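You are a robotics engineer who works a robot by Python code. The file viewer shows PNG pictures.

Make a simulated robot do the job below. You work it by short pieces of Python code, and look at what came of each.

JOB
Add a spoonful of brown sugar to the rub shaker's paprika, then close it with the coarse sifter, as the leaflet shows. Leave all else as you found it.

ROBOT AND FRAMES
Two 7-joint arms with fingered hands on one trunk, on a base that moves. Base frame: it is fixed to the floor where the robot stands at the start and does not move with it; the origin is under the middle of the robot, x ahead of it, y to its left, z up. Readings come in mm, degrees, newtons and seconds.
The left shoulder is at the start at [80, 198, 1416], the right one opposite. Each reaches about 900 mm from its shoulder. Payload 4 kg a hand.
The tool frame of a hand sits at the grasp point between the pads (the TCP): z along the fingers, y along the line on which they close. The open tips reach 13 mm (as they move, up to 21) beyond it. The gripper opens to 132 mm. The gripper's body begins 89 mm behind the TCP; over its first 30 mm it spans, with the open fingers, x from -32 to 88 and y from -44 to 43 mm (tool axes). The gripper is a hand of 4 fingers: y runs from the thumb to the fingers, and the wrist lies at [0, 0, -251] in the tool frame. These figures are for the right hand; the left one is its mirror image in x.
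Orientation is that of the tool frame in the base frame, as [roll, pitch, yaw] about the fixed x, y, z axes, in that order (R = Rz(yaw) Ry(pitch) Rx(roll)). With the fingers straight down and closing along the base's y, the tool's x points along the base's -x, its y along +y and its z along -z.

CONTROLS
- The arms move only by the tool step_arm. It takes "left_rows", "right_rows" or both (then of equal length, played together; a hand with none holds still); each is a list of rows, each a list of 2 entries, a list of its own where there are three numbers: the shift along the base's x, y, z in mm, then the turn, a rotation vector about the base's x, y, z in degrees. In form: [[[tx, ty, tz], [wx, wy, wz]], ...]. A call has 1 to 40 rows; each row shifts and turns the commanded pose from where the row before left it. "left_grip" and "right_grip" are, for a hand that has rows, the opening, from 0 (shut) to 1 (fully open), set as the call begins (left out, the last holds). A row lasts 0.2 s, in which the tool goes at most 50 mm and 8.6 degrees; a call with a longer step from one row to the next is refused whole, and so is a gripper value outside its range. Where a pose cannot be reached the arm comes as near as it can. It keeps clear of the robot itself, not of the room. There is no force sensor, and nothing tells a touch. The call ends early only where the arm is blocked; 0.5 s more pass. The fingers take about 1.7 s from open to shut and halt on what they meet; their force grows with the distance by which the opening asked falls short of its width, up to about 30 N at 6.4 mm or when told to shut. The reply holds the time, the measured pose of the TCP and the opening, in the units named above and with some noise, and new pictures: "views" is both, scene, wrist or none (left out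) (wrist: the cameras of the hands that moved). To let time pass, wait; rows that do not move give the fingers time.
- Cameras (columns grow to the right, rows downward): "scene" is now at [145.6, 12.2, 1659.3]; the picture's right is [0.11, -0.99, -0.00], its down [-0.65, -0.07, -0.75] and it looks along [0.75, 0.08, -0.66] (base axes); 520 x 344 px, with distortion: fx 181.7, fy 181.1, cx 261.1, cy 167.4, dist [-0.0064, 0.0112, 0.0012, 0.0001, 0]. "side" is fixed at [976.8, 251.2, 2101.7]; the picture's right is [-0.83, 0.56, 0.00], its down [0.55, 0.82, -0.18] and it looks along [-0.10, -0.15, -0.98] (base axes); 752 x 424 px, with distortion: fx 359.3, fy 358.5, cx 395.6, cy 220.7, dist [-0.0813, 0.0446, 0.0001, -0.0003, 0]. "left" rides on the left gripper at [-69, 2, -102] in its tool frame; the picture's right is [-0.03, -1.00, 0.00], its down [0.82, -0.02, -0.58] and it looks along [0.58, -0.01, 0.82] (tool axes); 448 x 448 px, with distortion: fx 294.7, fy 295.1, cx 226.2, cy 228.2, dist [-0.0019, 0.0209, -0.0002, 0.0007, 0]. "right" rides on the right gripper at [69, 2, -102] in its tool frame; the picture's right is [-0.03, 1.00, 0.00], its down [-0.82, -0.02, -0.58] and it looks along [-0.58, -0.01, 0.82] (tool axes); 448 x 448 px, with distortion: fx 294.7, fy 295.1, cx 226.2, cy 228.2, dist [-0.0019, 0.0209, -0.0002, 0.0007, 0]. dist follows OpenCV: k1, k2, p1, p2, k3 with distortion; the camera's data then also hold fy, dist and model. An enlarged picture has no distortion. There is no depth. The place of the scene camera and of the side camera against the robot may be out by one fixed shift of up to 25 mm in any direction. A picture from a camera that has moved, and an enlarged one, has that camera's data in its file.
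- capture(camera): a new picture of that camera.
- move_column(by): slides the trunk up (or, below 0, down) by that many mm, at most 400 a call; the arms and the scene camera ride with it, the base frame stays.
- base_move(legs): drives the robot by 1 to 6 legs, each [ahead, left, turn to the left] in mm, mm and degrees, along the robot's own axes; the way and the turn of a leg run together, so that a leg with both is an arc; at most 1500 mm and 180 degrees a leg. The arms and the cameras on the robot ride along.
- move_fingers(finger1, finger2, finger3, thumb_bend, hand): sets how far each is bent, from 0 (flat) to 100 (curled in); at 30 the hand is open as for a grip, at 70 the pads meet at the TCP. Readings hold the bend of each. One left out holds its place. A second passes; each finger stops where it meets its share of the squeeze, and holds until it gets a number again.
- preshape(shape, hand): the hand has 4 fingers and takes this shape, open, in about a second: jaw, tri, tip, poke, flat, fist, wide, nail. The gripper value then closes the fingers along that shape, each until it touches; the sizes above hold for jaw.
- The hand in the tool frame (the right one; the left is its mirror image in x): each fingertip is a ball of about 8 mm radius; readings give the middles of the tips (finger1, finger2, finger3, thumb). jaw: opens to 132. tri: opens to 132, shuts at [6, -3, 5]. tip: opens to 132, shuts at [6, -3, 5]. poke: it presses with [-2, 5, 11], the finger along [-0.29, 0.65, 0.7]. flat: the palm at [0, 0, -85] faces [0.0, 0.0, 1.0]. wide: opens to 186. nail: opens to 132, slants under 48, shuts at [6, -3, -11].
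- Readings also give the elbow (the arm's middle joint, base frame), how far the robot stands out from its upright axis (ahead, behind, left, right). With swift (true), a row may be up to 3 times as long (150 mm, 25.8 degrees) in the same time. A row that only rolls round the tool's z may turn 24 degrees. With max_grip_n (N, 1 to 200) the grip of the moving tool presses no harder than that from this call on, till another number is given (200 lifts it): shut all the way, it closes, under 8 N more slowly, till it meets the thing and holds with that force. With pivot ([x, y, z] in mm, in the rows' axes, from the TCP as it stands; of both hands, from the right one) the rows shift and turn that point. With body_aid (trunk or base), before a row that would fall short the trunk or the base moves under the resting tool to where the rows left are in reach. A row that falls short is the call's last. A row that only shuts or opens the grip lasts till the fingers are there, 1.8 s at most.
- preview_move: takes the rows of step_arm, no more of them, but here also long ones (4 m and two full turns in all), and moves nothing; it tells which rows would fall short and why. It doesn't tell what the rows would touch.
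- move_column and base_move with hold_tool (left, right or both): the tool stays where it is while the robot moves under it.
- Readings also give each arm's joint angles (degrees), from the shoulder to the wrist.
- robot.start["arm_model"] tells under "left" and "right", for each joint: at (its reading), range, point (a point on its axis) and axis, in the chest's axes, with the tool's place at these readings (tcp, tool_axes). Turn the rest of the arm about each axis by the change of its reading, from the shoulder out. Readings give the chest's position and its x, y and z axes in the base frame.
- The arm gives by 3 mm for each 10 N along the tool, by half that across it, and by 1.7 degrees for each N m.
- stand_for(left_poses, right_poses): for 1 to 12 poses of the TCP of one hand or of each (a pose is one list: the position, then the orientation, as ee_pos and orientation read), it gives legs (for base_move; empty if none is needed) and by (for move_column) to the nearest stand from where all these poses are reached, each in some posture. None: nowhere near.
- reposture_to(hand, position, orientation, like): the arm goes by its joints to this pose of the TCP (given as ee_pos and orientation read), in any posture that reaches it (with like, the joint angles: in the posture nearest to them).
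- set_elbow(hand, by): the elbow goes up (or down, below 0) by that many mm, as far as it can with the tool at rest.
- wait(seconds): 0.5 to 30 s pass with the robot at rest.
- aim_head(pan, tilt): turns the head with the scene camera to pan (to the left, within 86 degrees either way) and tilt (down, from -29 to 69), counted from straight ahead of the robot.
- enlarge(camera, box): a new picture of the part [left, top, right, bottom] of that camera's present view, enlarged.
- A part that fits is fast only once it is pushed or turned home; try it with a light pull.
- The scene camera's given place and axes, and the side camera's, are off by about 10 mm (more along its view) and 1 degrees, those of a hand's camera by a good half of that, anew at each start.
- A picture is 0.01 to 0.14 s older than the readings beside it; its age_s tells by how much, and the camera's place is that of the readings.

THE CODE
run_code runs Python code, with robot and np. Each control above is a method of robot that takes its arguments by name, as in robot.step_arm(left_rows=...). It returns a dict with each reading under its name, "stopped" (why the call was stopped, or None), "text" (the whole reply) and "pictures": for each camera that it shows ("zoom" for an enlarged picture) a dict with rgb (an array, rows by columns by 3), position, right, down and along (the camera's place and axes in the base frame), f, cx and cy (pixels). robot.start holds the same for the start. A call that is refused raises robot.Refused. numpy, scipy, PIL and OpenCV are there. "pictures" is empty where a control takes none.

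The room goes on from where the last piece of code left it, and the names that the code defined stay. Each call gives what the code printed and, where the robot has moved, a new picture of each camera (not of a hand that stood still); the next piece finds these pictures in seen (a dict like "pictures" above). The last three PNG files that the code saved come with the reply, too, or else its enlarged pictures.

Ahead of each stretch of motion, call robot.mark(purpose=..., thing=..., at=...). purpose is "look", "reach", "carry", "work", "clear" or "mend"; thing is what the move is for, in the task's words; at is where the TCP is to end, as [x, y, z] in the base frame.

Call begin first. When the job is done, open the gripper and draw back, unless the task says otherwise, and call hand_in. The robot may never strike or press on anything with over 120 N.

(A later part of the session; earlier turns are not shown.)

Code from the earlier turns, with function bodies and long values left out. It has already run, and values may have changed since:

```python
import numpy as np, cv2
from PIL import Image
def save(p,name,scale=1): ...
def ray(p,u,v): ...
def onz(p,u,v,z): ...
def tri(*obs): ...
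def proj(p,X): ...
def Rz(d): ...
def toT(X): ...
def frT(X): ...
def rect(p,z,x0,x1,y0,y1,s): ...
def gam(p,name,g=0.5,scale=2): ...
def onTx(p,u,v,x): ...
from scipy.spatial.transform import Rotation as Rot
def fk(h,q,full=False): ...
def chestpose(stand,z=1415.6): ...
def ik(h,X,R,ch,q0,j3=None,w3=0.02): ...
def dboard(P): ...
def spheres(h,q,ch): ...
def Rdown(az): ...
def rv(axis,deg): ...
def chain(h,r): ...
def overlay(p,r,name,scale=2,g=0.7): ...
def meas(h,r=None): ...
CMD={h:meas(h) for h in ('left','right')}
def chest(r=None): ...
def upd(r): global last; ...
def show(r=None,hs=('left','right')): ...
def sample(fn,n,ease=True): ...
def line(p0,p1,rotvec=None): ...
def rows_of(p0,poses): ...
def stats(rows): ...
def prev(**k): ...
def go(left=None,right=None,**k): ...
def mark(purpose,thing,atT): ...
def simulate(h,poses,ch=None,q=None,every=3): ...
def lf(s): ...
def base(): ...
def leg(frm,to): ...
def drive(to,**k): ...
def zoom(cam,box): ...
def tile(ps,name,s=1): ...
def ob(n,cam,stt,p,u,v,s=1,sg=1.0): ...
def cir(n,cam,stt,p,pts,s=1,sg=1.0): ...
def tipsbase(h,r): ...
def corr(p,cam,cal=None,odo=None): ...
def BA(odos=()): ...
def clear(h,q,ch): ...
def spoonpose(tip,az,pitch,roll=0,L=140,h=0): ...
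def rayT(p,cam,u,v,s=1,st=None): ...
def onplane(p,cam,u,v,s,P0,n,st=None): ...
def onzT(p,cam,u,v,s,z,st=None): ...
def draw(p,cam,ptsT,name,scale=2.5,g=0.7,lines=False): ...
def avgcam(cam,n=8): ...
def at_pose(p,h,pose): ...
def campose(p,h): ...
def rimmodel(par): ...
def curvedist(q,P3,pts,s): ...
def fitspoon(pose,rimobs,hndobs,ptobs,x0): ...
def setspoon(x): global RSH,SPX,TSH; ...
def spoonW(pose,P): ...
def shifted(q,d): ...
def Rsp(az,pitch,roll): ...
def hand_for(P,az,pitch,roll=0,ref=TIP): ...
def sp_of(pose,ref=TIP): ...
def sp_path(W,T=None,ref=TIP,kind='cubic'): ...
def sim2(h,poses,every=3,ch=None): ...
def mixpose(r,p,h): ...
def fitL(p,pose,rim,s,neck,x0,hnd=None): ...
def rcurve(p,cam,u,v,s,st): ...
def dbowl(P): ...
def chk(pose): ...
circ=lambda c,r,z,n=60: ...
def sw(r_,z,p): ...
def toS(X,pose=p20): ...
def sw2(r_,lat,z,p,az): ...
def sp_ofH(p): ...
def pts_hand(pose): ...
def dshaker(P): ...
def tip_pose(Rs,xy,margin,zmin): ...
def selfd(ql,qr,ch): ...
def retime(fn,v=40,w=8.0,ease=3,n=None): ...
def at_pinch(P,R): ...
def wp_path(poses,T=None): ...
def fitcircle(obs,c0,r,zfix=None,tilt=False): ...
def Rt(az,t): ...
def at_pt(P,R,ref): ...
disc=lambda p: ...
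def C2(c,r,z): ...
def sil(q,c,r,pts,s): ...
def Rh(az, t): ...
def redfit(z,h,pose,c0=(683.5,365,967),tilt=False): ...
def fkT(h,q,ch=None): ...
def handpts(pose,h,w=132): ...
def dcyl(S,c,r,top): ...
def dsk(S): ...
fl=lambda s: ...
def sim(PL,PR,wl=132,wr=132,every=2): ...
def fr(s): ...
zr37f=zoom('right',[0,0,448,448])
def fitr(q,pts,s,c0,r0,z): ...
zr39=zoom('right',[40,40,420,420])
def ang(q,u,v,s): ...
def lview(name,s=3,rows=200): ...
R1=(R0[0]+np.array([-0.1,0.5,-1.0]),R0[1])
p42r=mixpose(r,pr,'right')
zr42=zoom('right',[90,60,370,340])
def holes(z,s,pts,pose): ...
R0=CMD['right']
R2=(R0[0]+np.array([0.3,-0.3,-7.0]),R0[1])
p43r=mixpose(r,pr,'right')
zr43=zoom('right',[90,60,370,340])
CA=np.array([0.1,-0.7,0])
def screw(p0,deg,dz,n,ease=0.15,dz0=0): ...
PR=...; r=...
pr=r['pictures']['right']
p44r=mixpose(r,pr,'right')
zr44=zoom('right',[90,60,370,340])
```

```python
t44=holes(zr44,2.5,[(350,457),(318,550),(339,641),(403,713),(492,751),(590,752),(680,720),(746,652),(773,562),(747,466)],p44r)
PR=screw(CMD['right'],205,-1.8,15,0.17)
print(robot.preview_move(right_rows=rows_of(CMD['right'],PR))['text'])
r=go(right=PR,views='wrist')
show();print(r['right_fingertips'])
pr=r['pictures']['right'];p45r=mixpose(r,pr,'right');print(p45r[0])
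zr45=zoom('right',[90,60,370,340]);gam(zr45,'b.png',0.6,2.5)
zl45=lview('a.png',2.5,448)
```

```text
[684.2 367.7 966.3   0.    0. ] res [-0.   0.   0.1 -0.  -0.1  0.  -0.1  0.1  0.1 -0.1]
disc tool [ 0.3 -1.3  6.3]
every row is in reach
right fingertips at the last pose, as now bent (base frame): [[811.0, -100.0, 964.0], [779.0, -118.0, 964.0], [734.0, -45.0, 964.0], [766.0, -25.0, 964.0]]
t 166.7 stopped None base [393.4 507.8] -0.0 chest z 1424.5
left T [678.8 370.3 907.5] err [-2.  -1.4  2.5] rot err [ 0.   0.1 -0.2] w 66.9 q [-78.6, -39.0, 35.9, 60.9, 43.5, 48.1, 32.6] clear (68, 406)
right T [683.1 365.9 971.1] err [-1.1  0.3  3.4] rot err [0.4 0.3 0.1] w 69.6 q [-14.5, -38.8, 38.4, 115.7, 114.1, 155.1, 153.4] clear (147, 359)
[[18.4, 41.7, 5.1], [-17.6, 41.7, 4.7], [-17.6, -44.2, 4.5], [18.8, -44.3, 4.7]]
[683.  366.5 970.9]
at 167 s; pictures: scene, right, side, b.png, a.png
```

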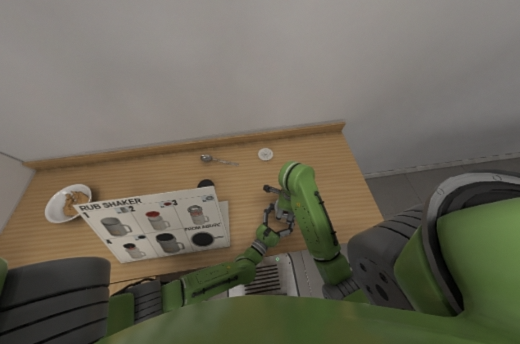

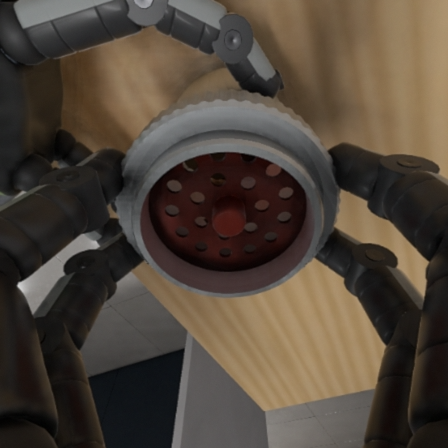

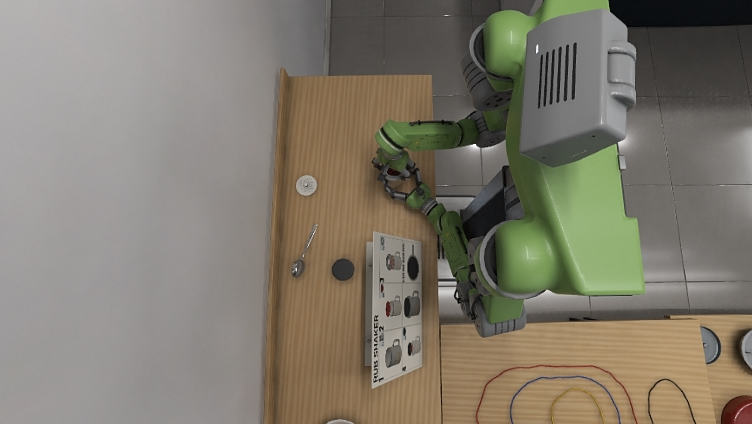

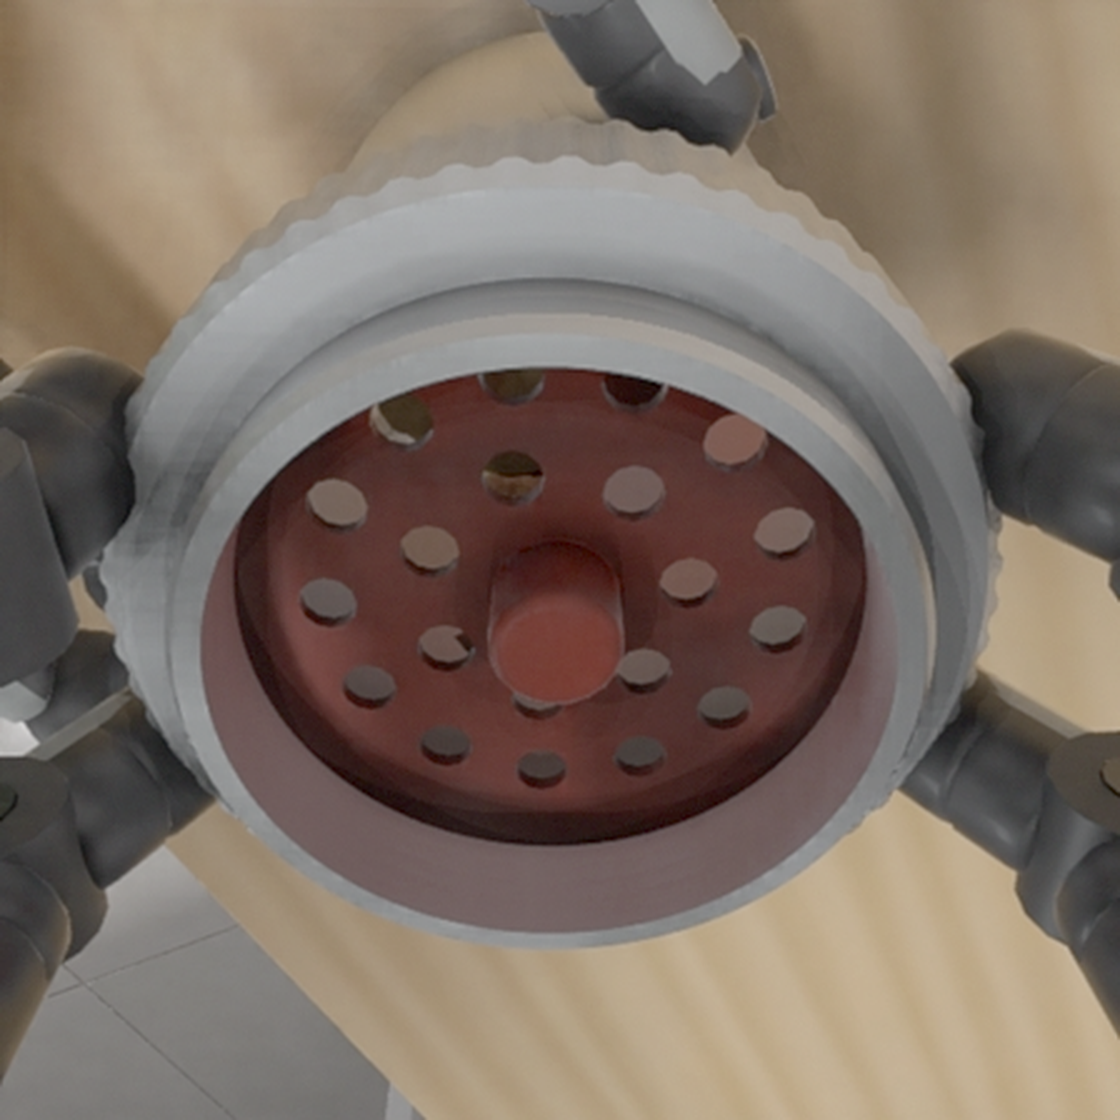

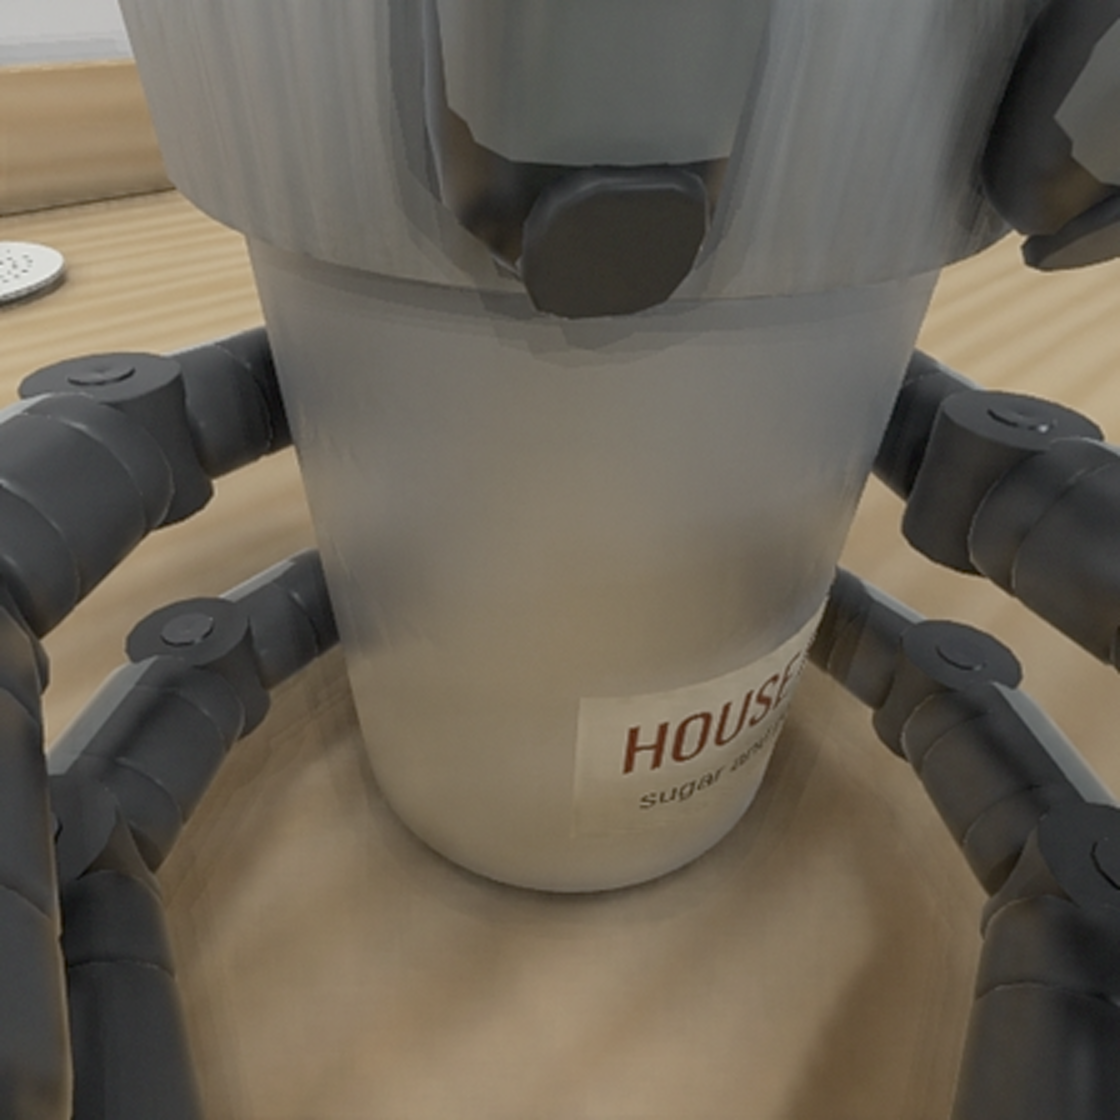

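```python
t43=holes(zr43,2.5,[(334,512),(339,606),(390,685),(471,735),(568,748),(662,725),(738,667),(779,582),(770,486),(383,422)],p43r)
t45=holes(zr45,2.5,[(336,503),(328,600),(369,686),(445,745),(541,769),(640,755),(723,706),(777,627),(784,532),(735,440)],p45r)
qb=corr(at_pose(zr45,'right',p45r),'right')
xc=fitcircle([(qb,[(555,367),(201,650),(897,640),(560,932)],2.5)],[681,366,985],30.8);print('collar top tool',(xc[:3]-p45r[0])@p45r[1])
xe=fitcircle([(qb,[(235,570),(865,565),(555,845),(380,797),(730,795),(270,690),(835,680)],2.5)],[681,366,972],30.8);print('collar ceiling tool',(xe[:3]-p45r[0])@p45r[1])
```

```text
[682.  366.9 967.3   0.    0. ] res [ 0.1  0.1  0.  -0.1 -0.  -0.   0.1  0.  -0.  -0.1]
disc tool [ 0.6 -0.2  7.5]
[683.  367.2 966.9   0.    0. ] res [-0.   0.1  0.1 -0.1 -0.1 -0.   0.1  0.1  0.  -0.1]
disc tool [ 0.6 -0.2  4. ]
[682.2 366.9 984.1   0.    0. ] res [ 0.  -0.  -0.   0.1]
collar top tool [ -0.   -1.  -13.2]
[682.2 366.9 970.4   0.    0. ] res [-0.1 -0.1 -0.3  0.1 -0.1  0.2  0.3]
collar ceiling tool [-0.  -0.9  0.4]
at 167 s; pictures: none, as the robot has not moved
```

```python
def toolpt(z,h,u,v,s,xt):
    X,R=campose(z,h);a=toT(corr(z,h)['position']);b=onzT(z,h,u,v,s,a[2]-100)
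    a=(a-X)@R;b=(b-X)@R;t=(xt-a[0])/(b[0]-a[0]);return a+(b-a)*t
print(toolpt(zr37f,'right',52,440,2.5,27),toolpt(zr37f,'right',135,665,2.5,-9),toolpt(zr37f,'right',85,850,2.5,-9))
print(toolpt(zr39,'right',42,403,2.5,27),toolpt(zr39,'right',125,655,2.5,-9))
z=zoom('side',[365,140,445,220]);gam(z,'a.png',0.7,2.2)
z=zoom('scene',[245,180,315,250]);gam(z,'b.png',0.7,2.2)
```

```text
[ 27.  -60.8 -18.7] [ -9.  -64.5 -18.3] [ -9.  -55.5 -48.9]
[ 27.  -50.7 -19.5] [ -9.  -54.9 -16.4]
at 167 s; pictures: a.png, b.png
```

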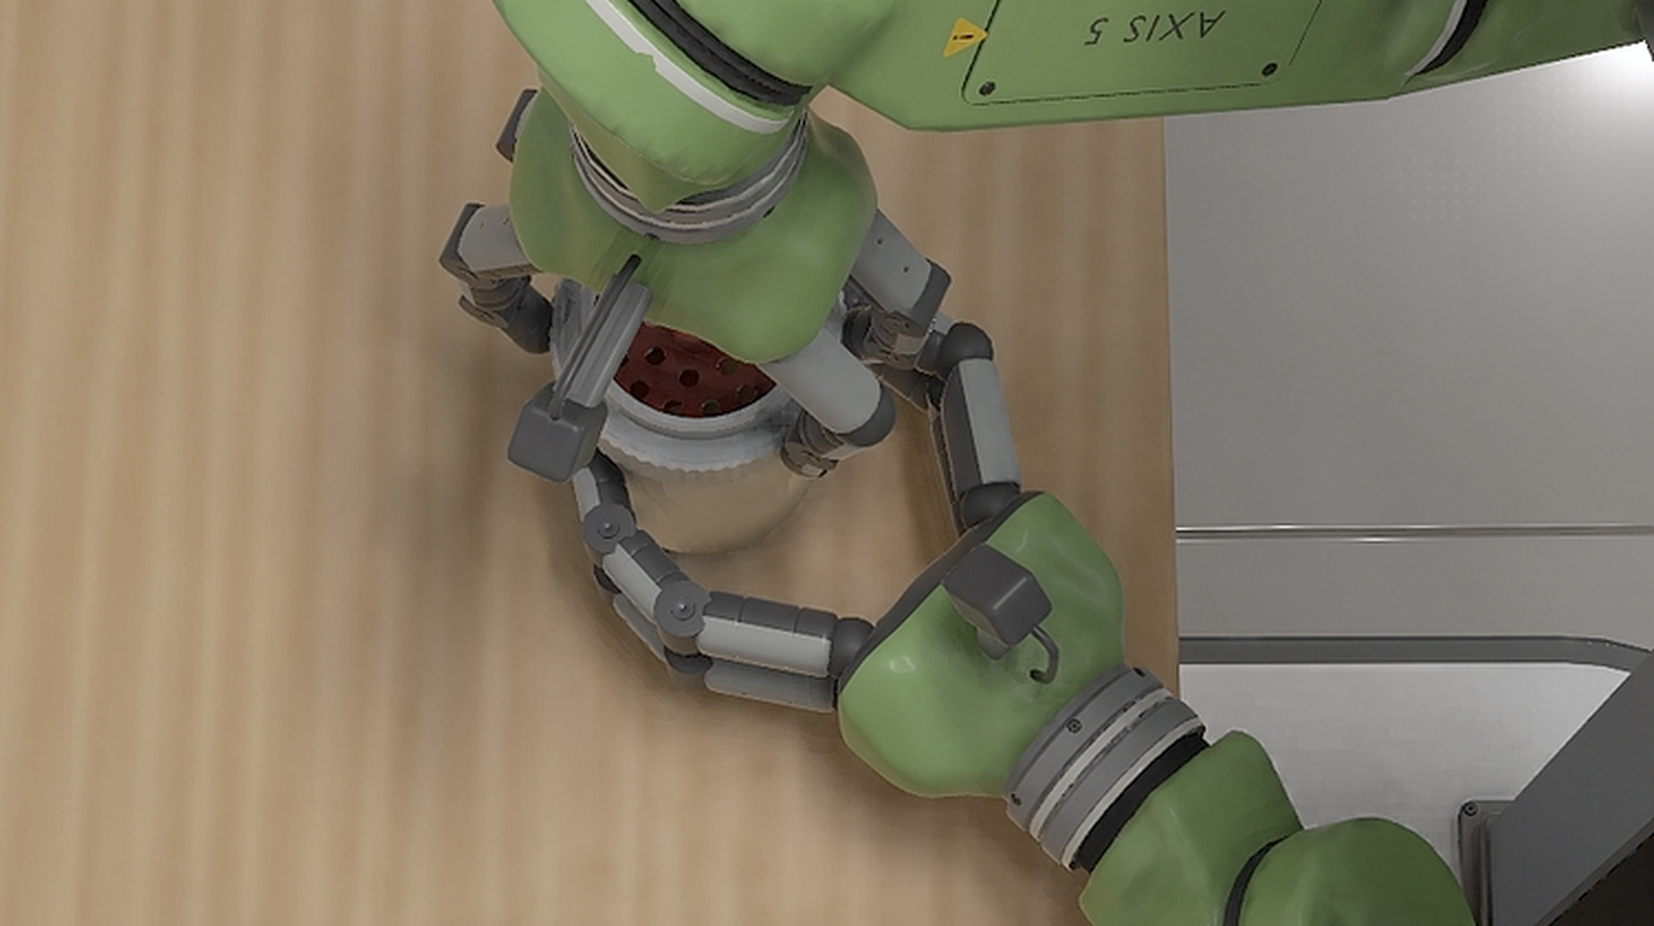

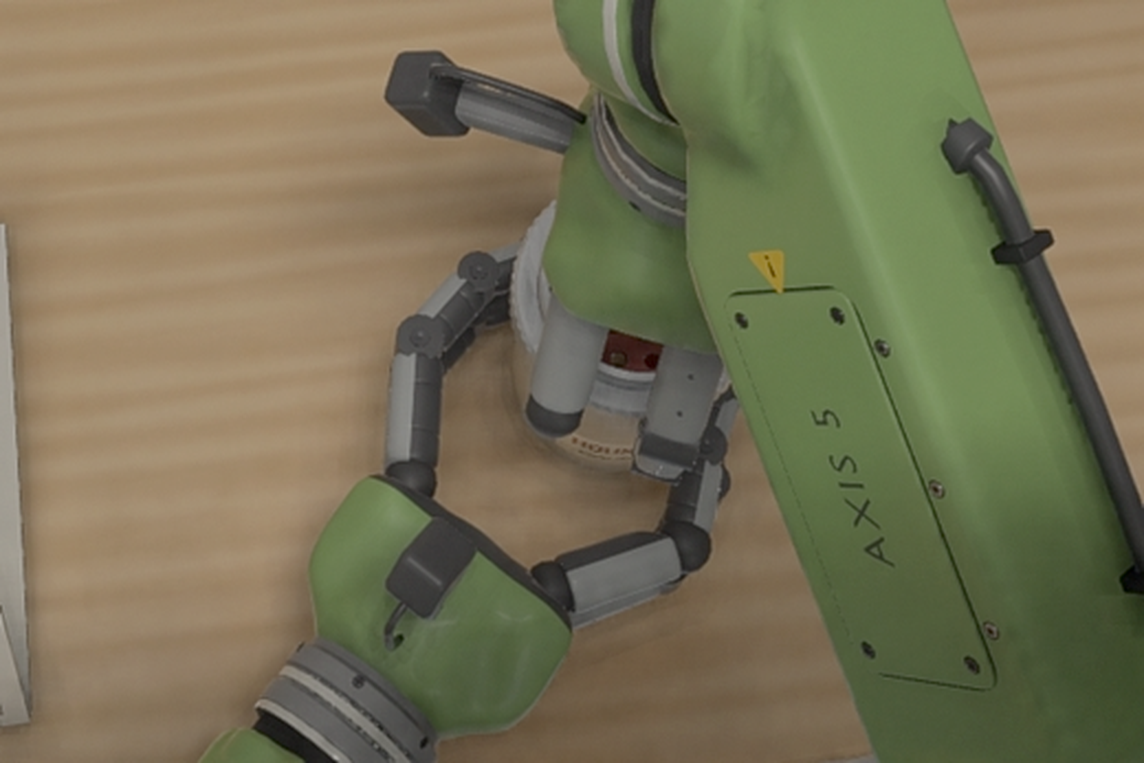

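```python
PR=screw(CMD['right'],15,0,2,False)
r=go(right=PR)
print(r['right_joint angles'])
r=go(right=[CMD['right']],right_grip=0.75)
show(hs=('right',))
for d in (345,340,335,330):
    PR=screw(CMD['right'],-d,0.0,18,0.12)
    t=robot.preview_move(right_rows=rows_of(CMD['right'],PR))['text'];print(d,stats(rows_of(CMD['right'],PR)),t[:200])
```

```text
[-14.4, -36.5, 35.0, 117.7, 111.9, 157.7, 165.7]
t 168.9 stopped None base [393.4 507.8] -0.0 chest z 1424.5
right T [685.  365.1 969.5] err [ 0.9 -0.4  1.8] rot err [0.2 0.2 0.3] w 99.4 q [-14.3, -36.1, 34.3, 117.9, 112.3, 157.2, 166.2] clear (157, 343)
345 (18, np.float64(0.3), np.float64(21.8)) every row is in reach
right fingertips at the last pose, as now bent (base frame): [[792.0, -129.0, 964.0], [756.0, -131.0, 963.0], [753.0, -15.0, 964.0], [789.0, -15.0, 964.0]]
340 (18, np.float64(0.3), np.float64(21.5)) every row is in reach
right fingertips at the last pose, as now bent (base frame): [[787.0, -131.0, 964.0], [751.0, -129.0, 963.0], [758.0, -14.0, 964.0], [794.0, -17.0, 964.0]]
335 (18, np.float64(0.3), np.float64(21.1)) every row is in reach
right fingertips at the last pose, as now bent (base frame): [[782.0, -131.0, 964.0], [746.0, -127.0, 963.0], [763.0, -12.0, 964.0], [799.0, -19.0, 964.0]]
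330 (18, np.float64(0.3), np.float64(20.8)) every row is in reach
right fingertips at the last pose, as now bent (base frame): [[777.0, -132.0, 964.0], [741.0, -125.0, 963.0], [769.0, -12.0, 964.0], [803.0, -21.0, 964.0]]
at 169 s; pictures: scene, right, side
```

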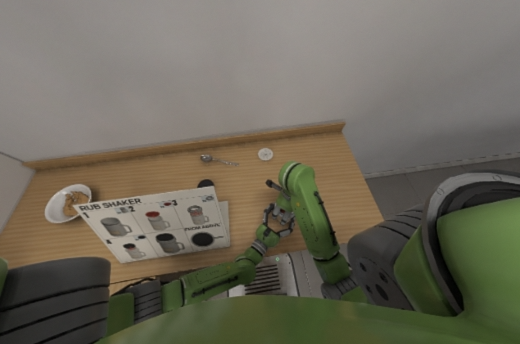

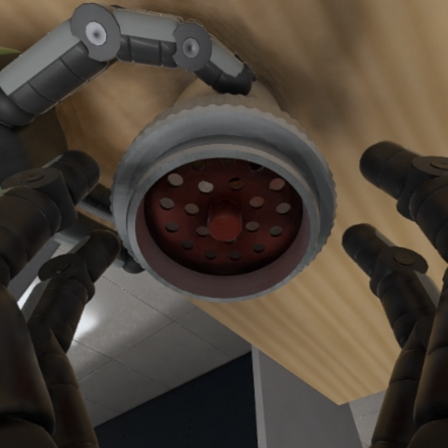

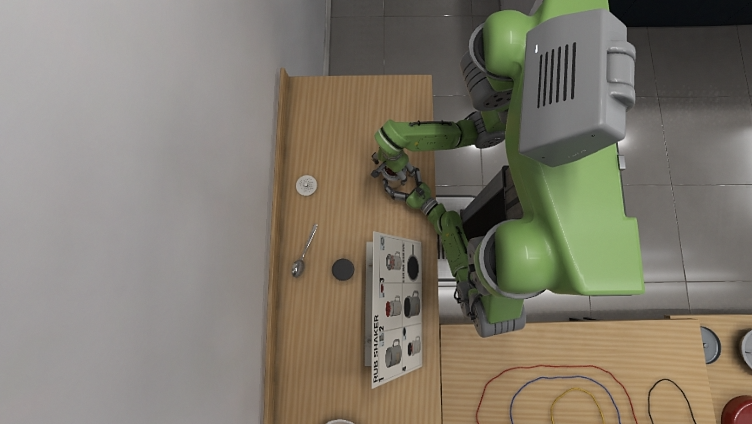

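```python
PR=screw(CMD['right'],-340,0.0,18,0.12);PR=[(X+np.array([-0.5,0.5,0])*min(1,(i+1)/4),R) for i,(X,R) in enumerate(PR)]
r=go(right=PR,views='wrist')
show()
pr=r['pictures']['right'];p46r=mixpose(r,pr,'right');print(p46r[0])
zr46=zoom('right',[90,60,370,340]);gam(zr46,'b.png',0.6,2.5)
zl46=lview('a.png',2.5,448)
```

```text
t 172.9 stopped None base [393.4 507.8] -0.0 chest z 1421.7
left T [678.2 370.8 907.9] err [-2.6 -0.8  2.9] rot err [ 0.1  0.1 -0.1] w 67.0 q [-78.8, -38.9, 34.7, 62.6, 44.5, 47.9, 31.6] clear (67, 405)
right T [684.4 365.7 969.3] err [ 1.1 -0.2  1.6] rot err [-0.1  0.2 -0.1] w 99.4 q [-14.7, -58.8, 67.3, 96.9, 130.4, 133.9, -154.8] clear (177, 328)
[683.9 366.1 968.8]
at 173 s; pictures: scene, right, side, b.png, a.png
```

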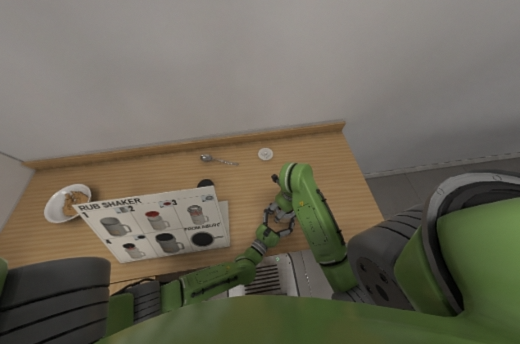

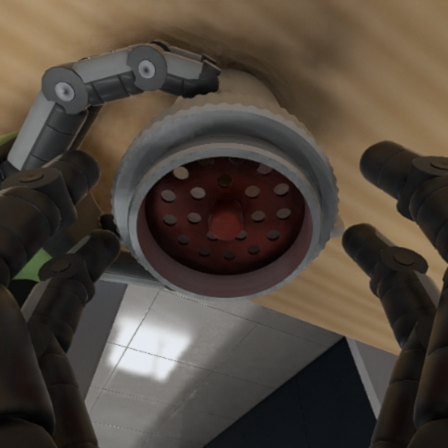

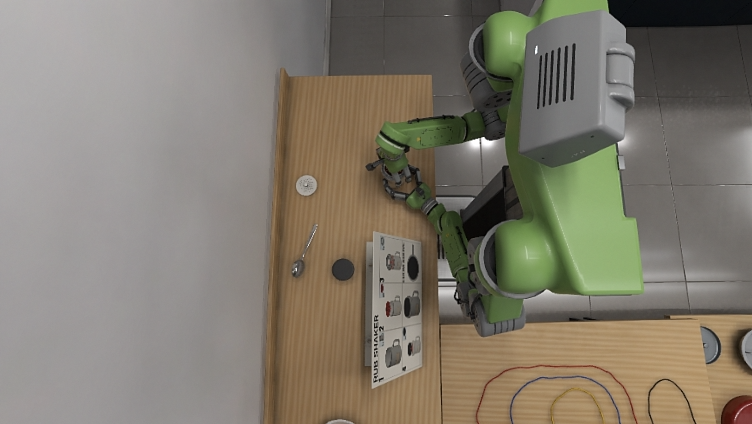

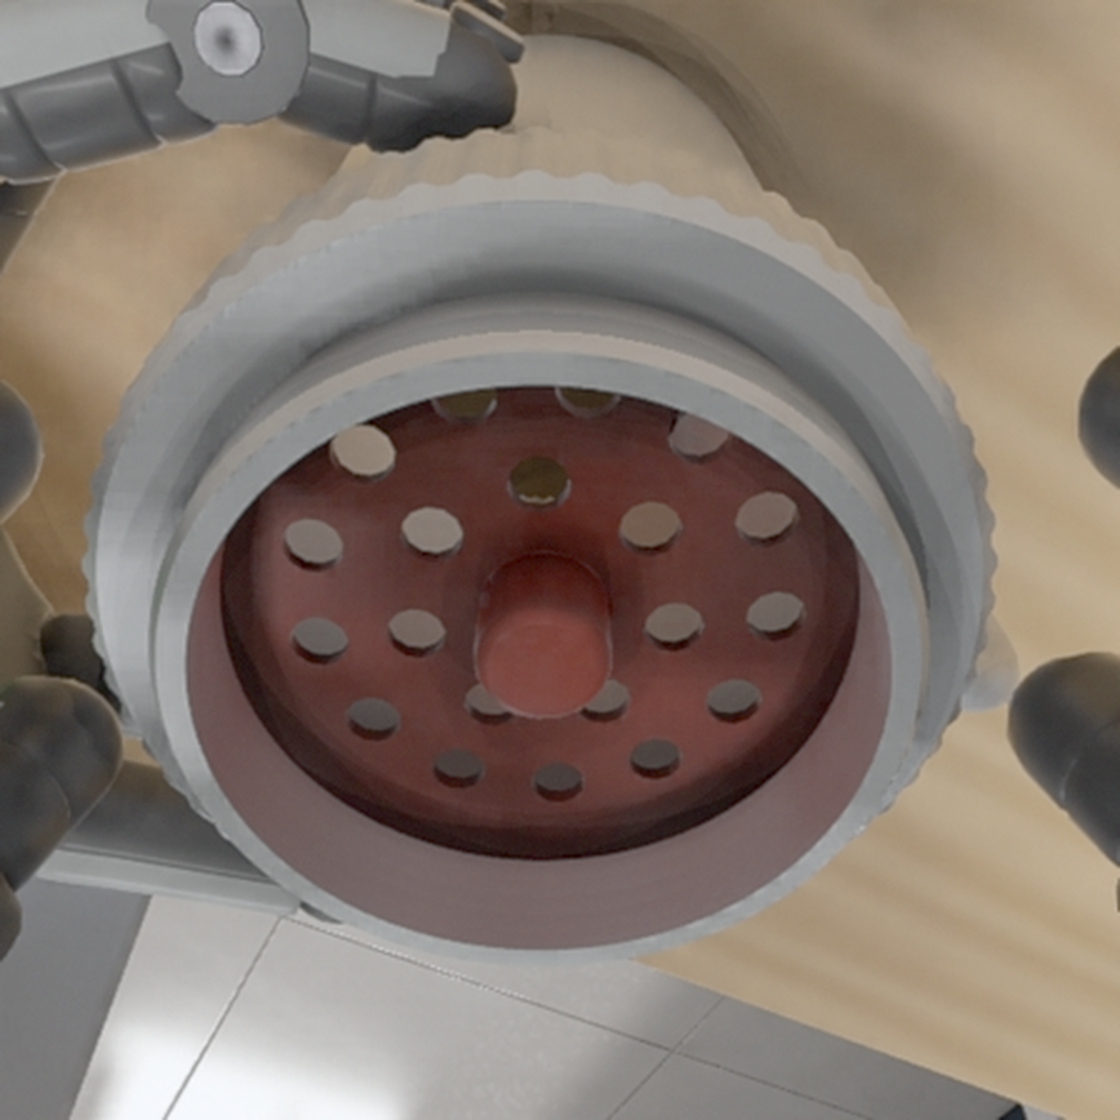

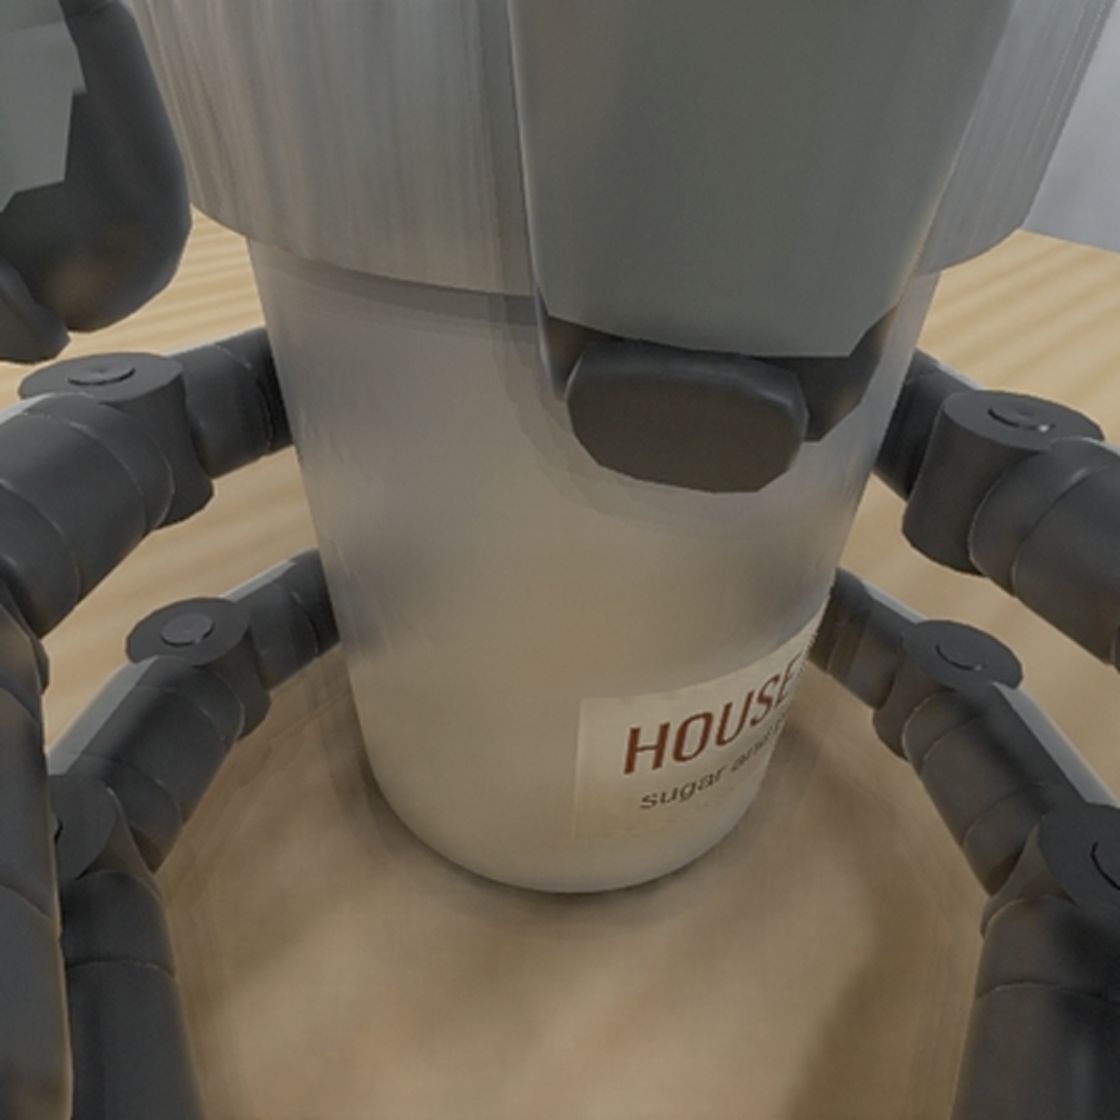

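```python
R0=CMD['right'];R1=(R0[0]+R0[1]@np.array([-0.3,-1.3,0]),Rz(8)@R0[1])
r=go(right=[R1]*5,right_grip=0.0)
def lag(h): return np.degrees(Rot.from_matrix(meas(h)[1]@CMD[h][1].T).as_rotvec())
print('w',r['right_gripper_width'],r['right_joint angles'][6],lag('right'),lag('left'),meas('right')[0]-CMD['right'][0])
tot=0
for d,nn in((180,13),(35,3),(35,3),(35,3)):
    r=go(right=screw(CMD['right'],d,-d*3.85/360-(1.0 if tot==0 else 0),nn,0.17 if nn>5 else False));tot+=d
    print(tot,'w',r['right_gripper_width'],'J7',r['right_joint angles'][6],'lag',lag('right'),lag('left'),meas('right')[0],meas('right')[0]-CMD['right'][0],r['stopped'])
    if abs(lag('right')[2])>0.9 or r['stopped']: break
pr=robot.capture(camera='right')['pictures']['right'];p47r=mixpose(r,pr,'right');print(p47r[0])
zr47=zoom('right',[90,60,370,340]);gam(zr47,'b.png',0.6,2.5)
zl47=lview('a.png',2.5,448)
```

```text
w 76.2 -162.1 [-0.   0.2 -0. ] [ 0.   0.1 -0.1] [ 1.3 -1.   1.3]
180 w 70.2 J7 4.0 lag [ 0.  -0.4 -0.4] [ 0.1  0.1 -0.4] [682.7 368.5 966.5] [1.  0.5 1.7] None
215 w 70.2 J7 38.2 lag [-0.1  0.1 -0.3] [-0.   0.  -0.4] [682.9 368.6 966.3] [0.8 0.4 1.9] None
250 w 70.1 J7 73.3 lag [-0.2 -0.3 -0. ] [-0.1 -0.1 -0.2] [683.9 366.7 965.9] [ 1.4 -1.3  1.9] None
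285 w 70.1 J7 107.7 lag [-0.1 -0.  -0.3] [-0.   0.  -0.1] [682.9 368.3 967.7] [0.2 0.7 4. ] None
[683.1 368.5 967.3]
at 181 s; pictures: scene, right, side, b.png, a.png
```

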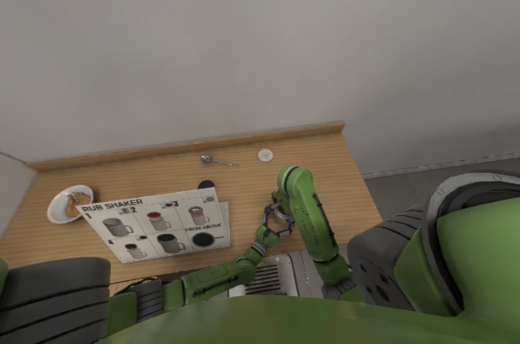

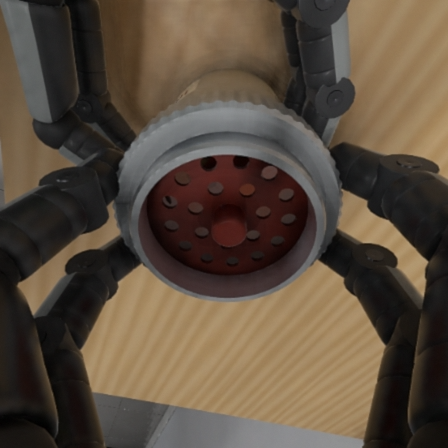

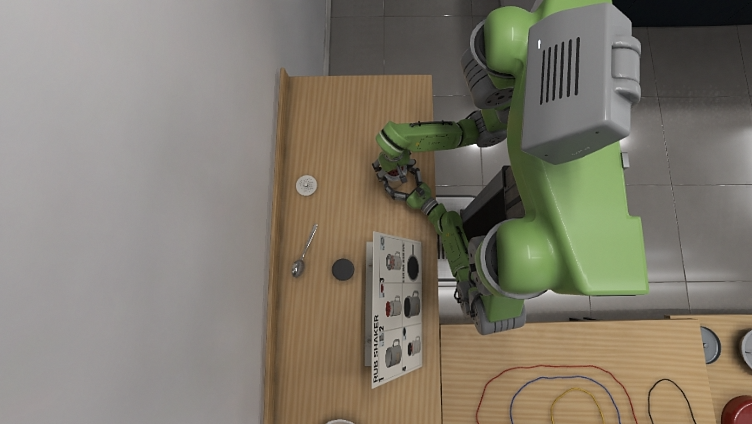

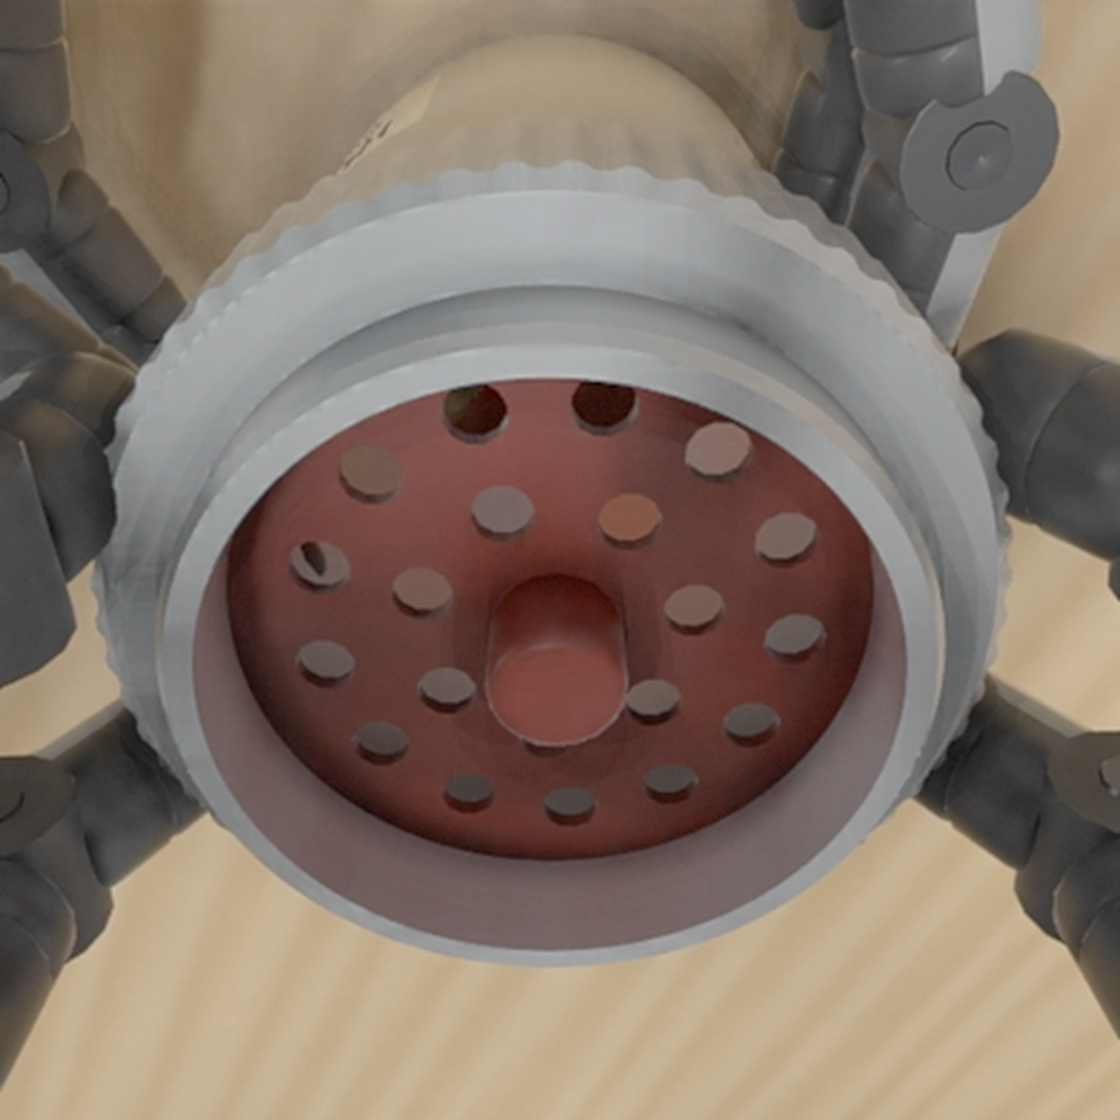

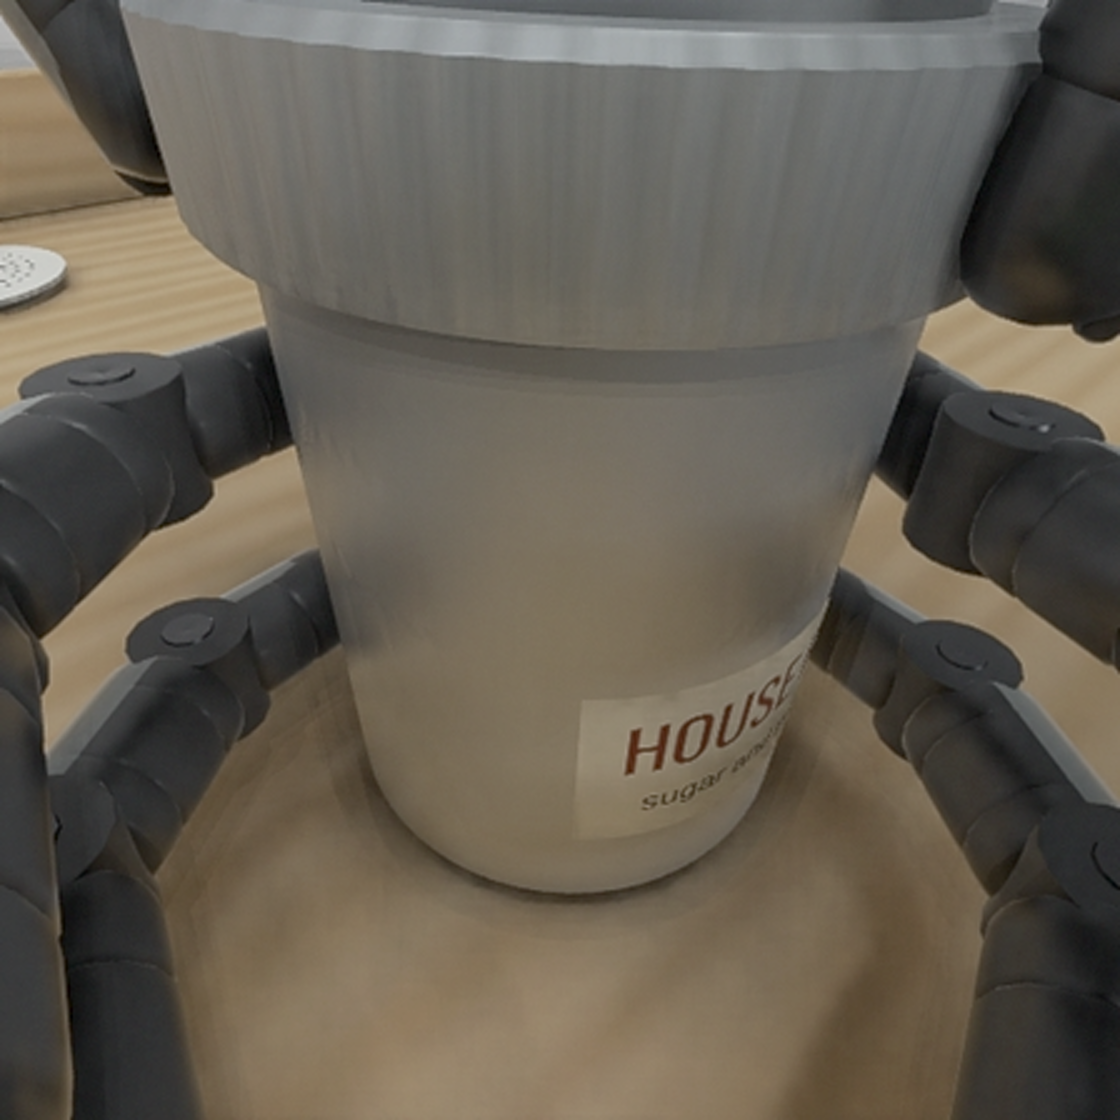

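```python
def labelx():
    z=zoom('left',[215,250,335,350]);g=cv2.cvtColor(z['rgb'],cv2.COLOR_RGB2GRAY).astype(np.float32)
    res=cv2.matchTemplate(g,LBL,cv2.TM_CCOEFF_NORMED);_,v,_,l=cv2.minMaxLoc(res);return l,round(v,2)
z=zoom('left',[215,250,335,350]);g=cv2.cvtColor(z['rgb'],cv2.COLOR_RGB2GRAY).astype(np.float32);print(g.shape)
sc=g.shape[1]/120;LBL=g[int(32*sc):int(76*sc),int(30*sc):int(65*sc)].copy();print(labelx())
for d in(20,14,14,12):
    r=go(right=screw(CMD['right'],d,-0.1,2,False));tot+=d
    print(tot,'w',r['right_gripper_width'],'J7',r['right_joint angles'][6],'lag',lag('right'),lag('left'),meas('right')[0],meas('right')[0]-CMD['right'][0],r['stopped'],labelx())
    if abs(lag('right')[2])>0.7 or r['stopped']: break
pr=robot.capture(camera='right')['pictures']['right'];p48r=mixpose(r,pr,'right');print(p48r[0])
zr48=zoom('right',[90,60,370,340]);gam(zr48,'b.png',0.6,2.5)
zl48=lview('a.png',2.5,448)
```

```text
(448, 448)
((112, 119), 1.0)
305 w 70.1 J7 126.7 lag [-0.2  0.2 -0.1] [-0.1  0.1 -0.3] [682.9 367.8 968.2] [0.1 0.4 4.6] None ((112, 119), 0.99)
319 w 70.1 J7 139.1 lag [ 0.   0.1 -0.2] [-0.   0.2 -0.3] [682.9 367.8 967.5] [0.1 0.6 4. ] None ((111, 119), 0.99)
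333 w 70.1 J7 150.8 lag [0.1 0.2 0.3] [ 0.   0.3 -0.3] [684.  366.3 965.9] [ 1.4 -0.8  2.5] None ((111, 118), 0.98)
345 w 70.1 J7 161.5 lag [0.1 0.3 0.3] [ 0.1  0.4 -0.3] [684.  366.3 965.6] [ 1.4 -0.7  2.3] None ((111, 118), 0.98)
[683.  366.8 965.7]
at 184 s; pictures: scene, right, side, b.png, a.png
```

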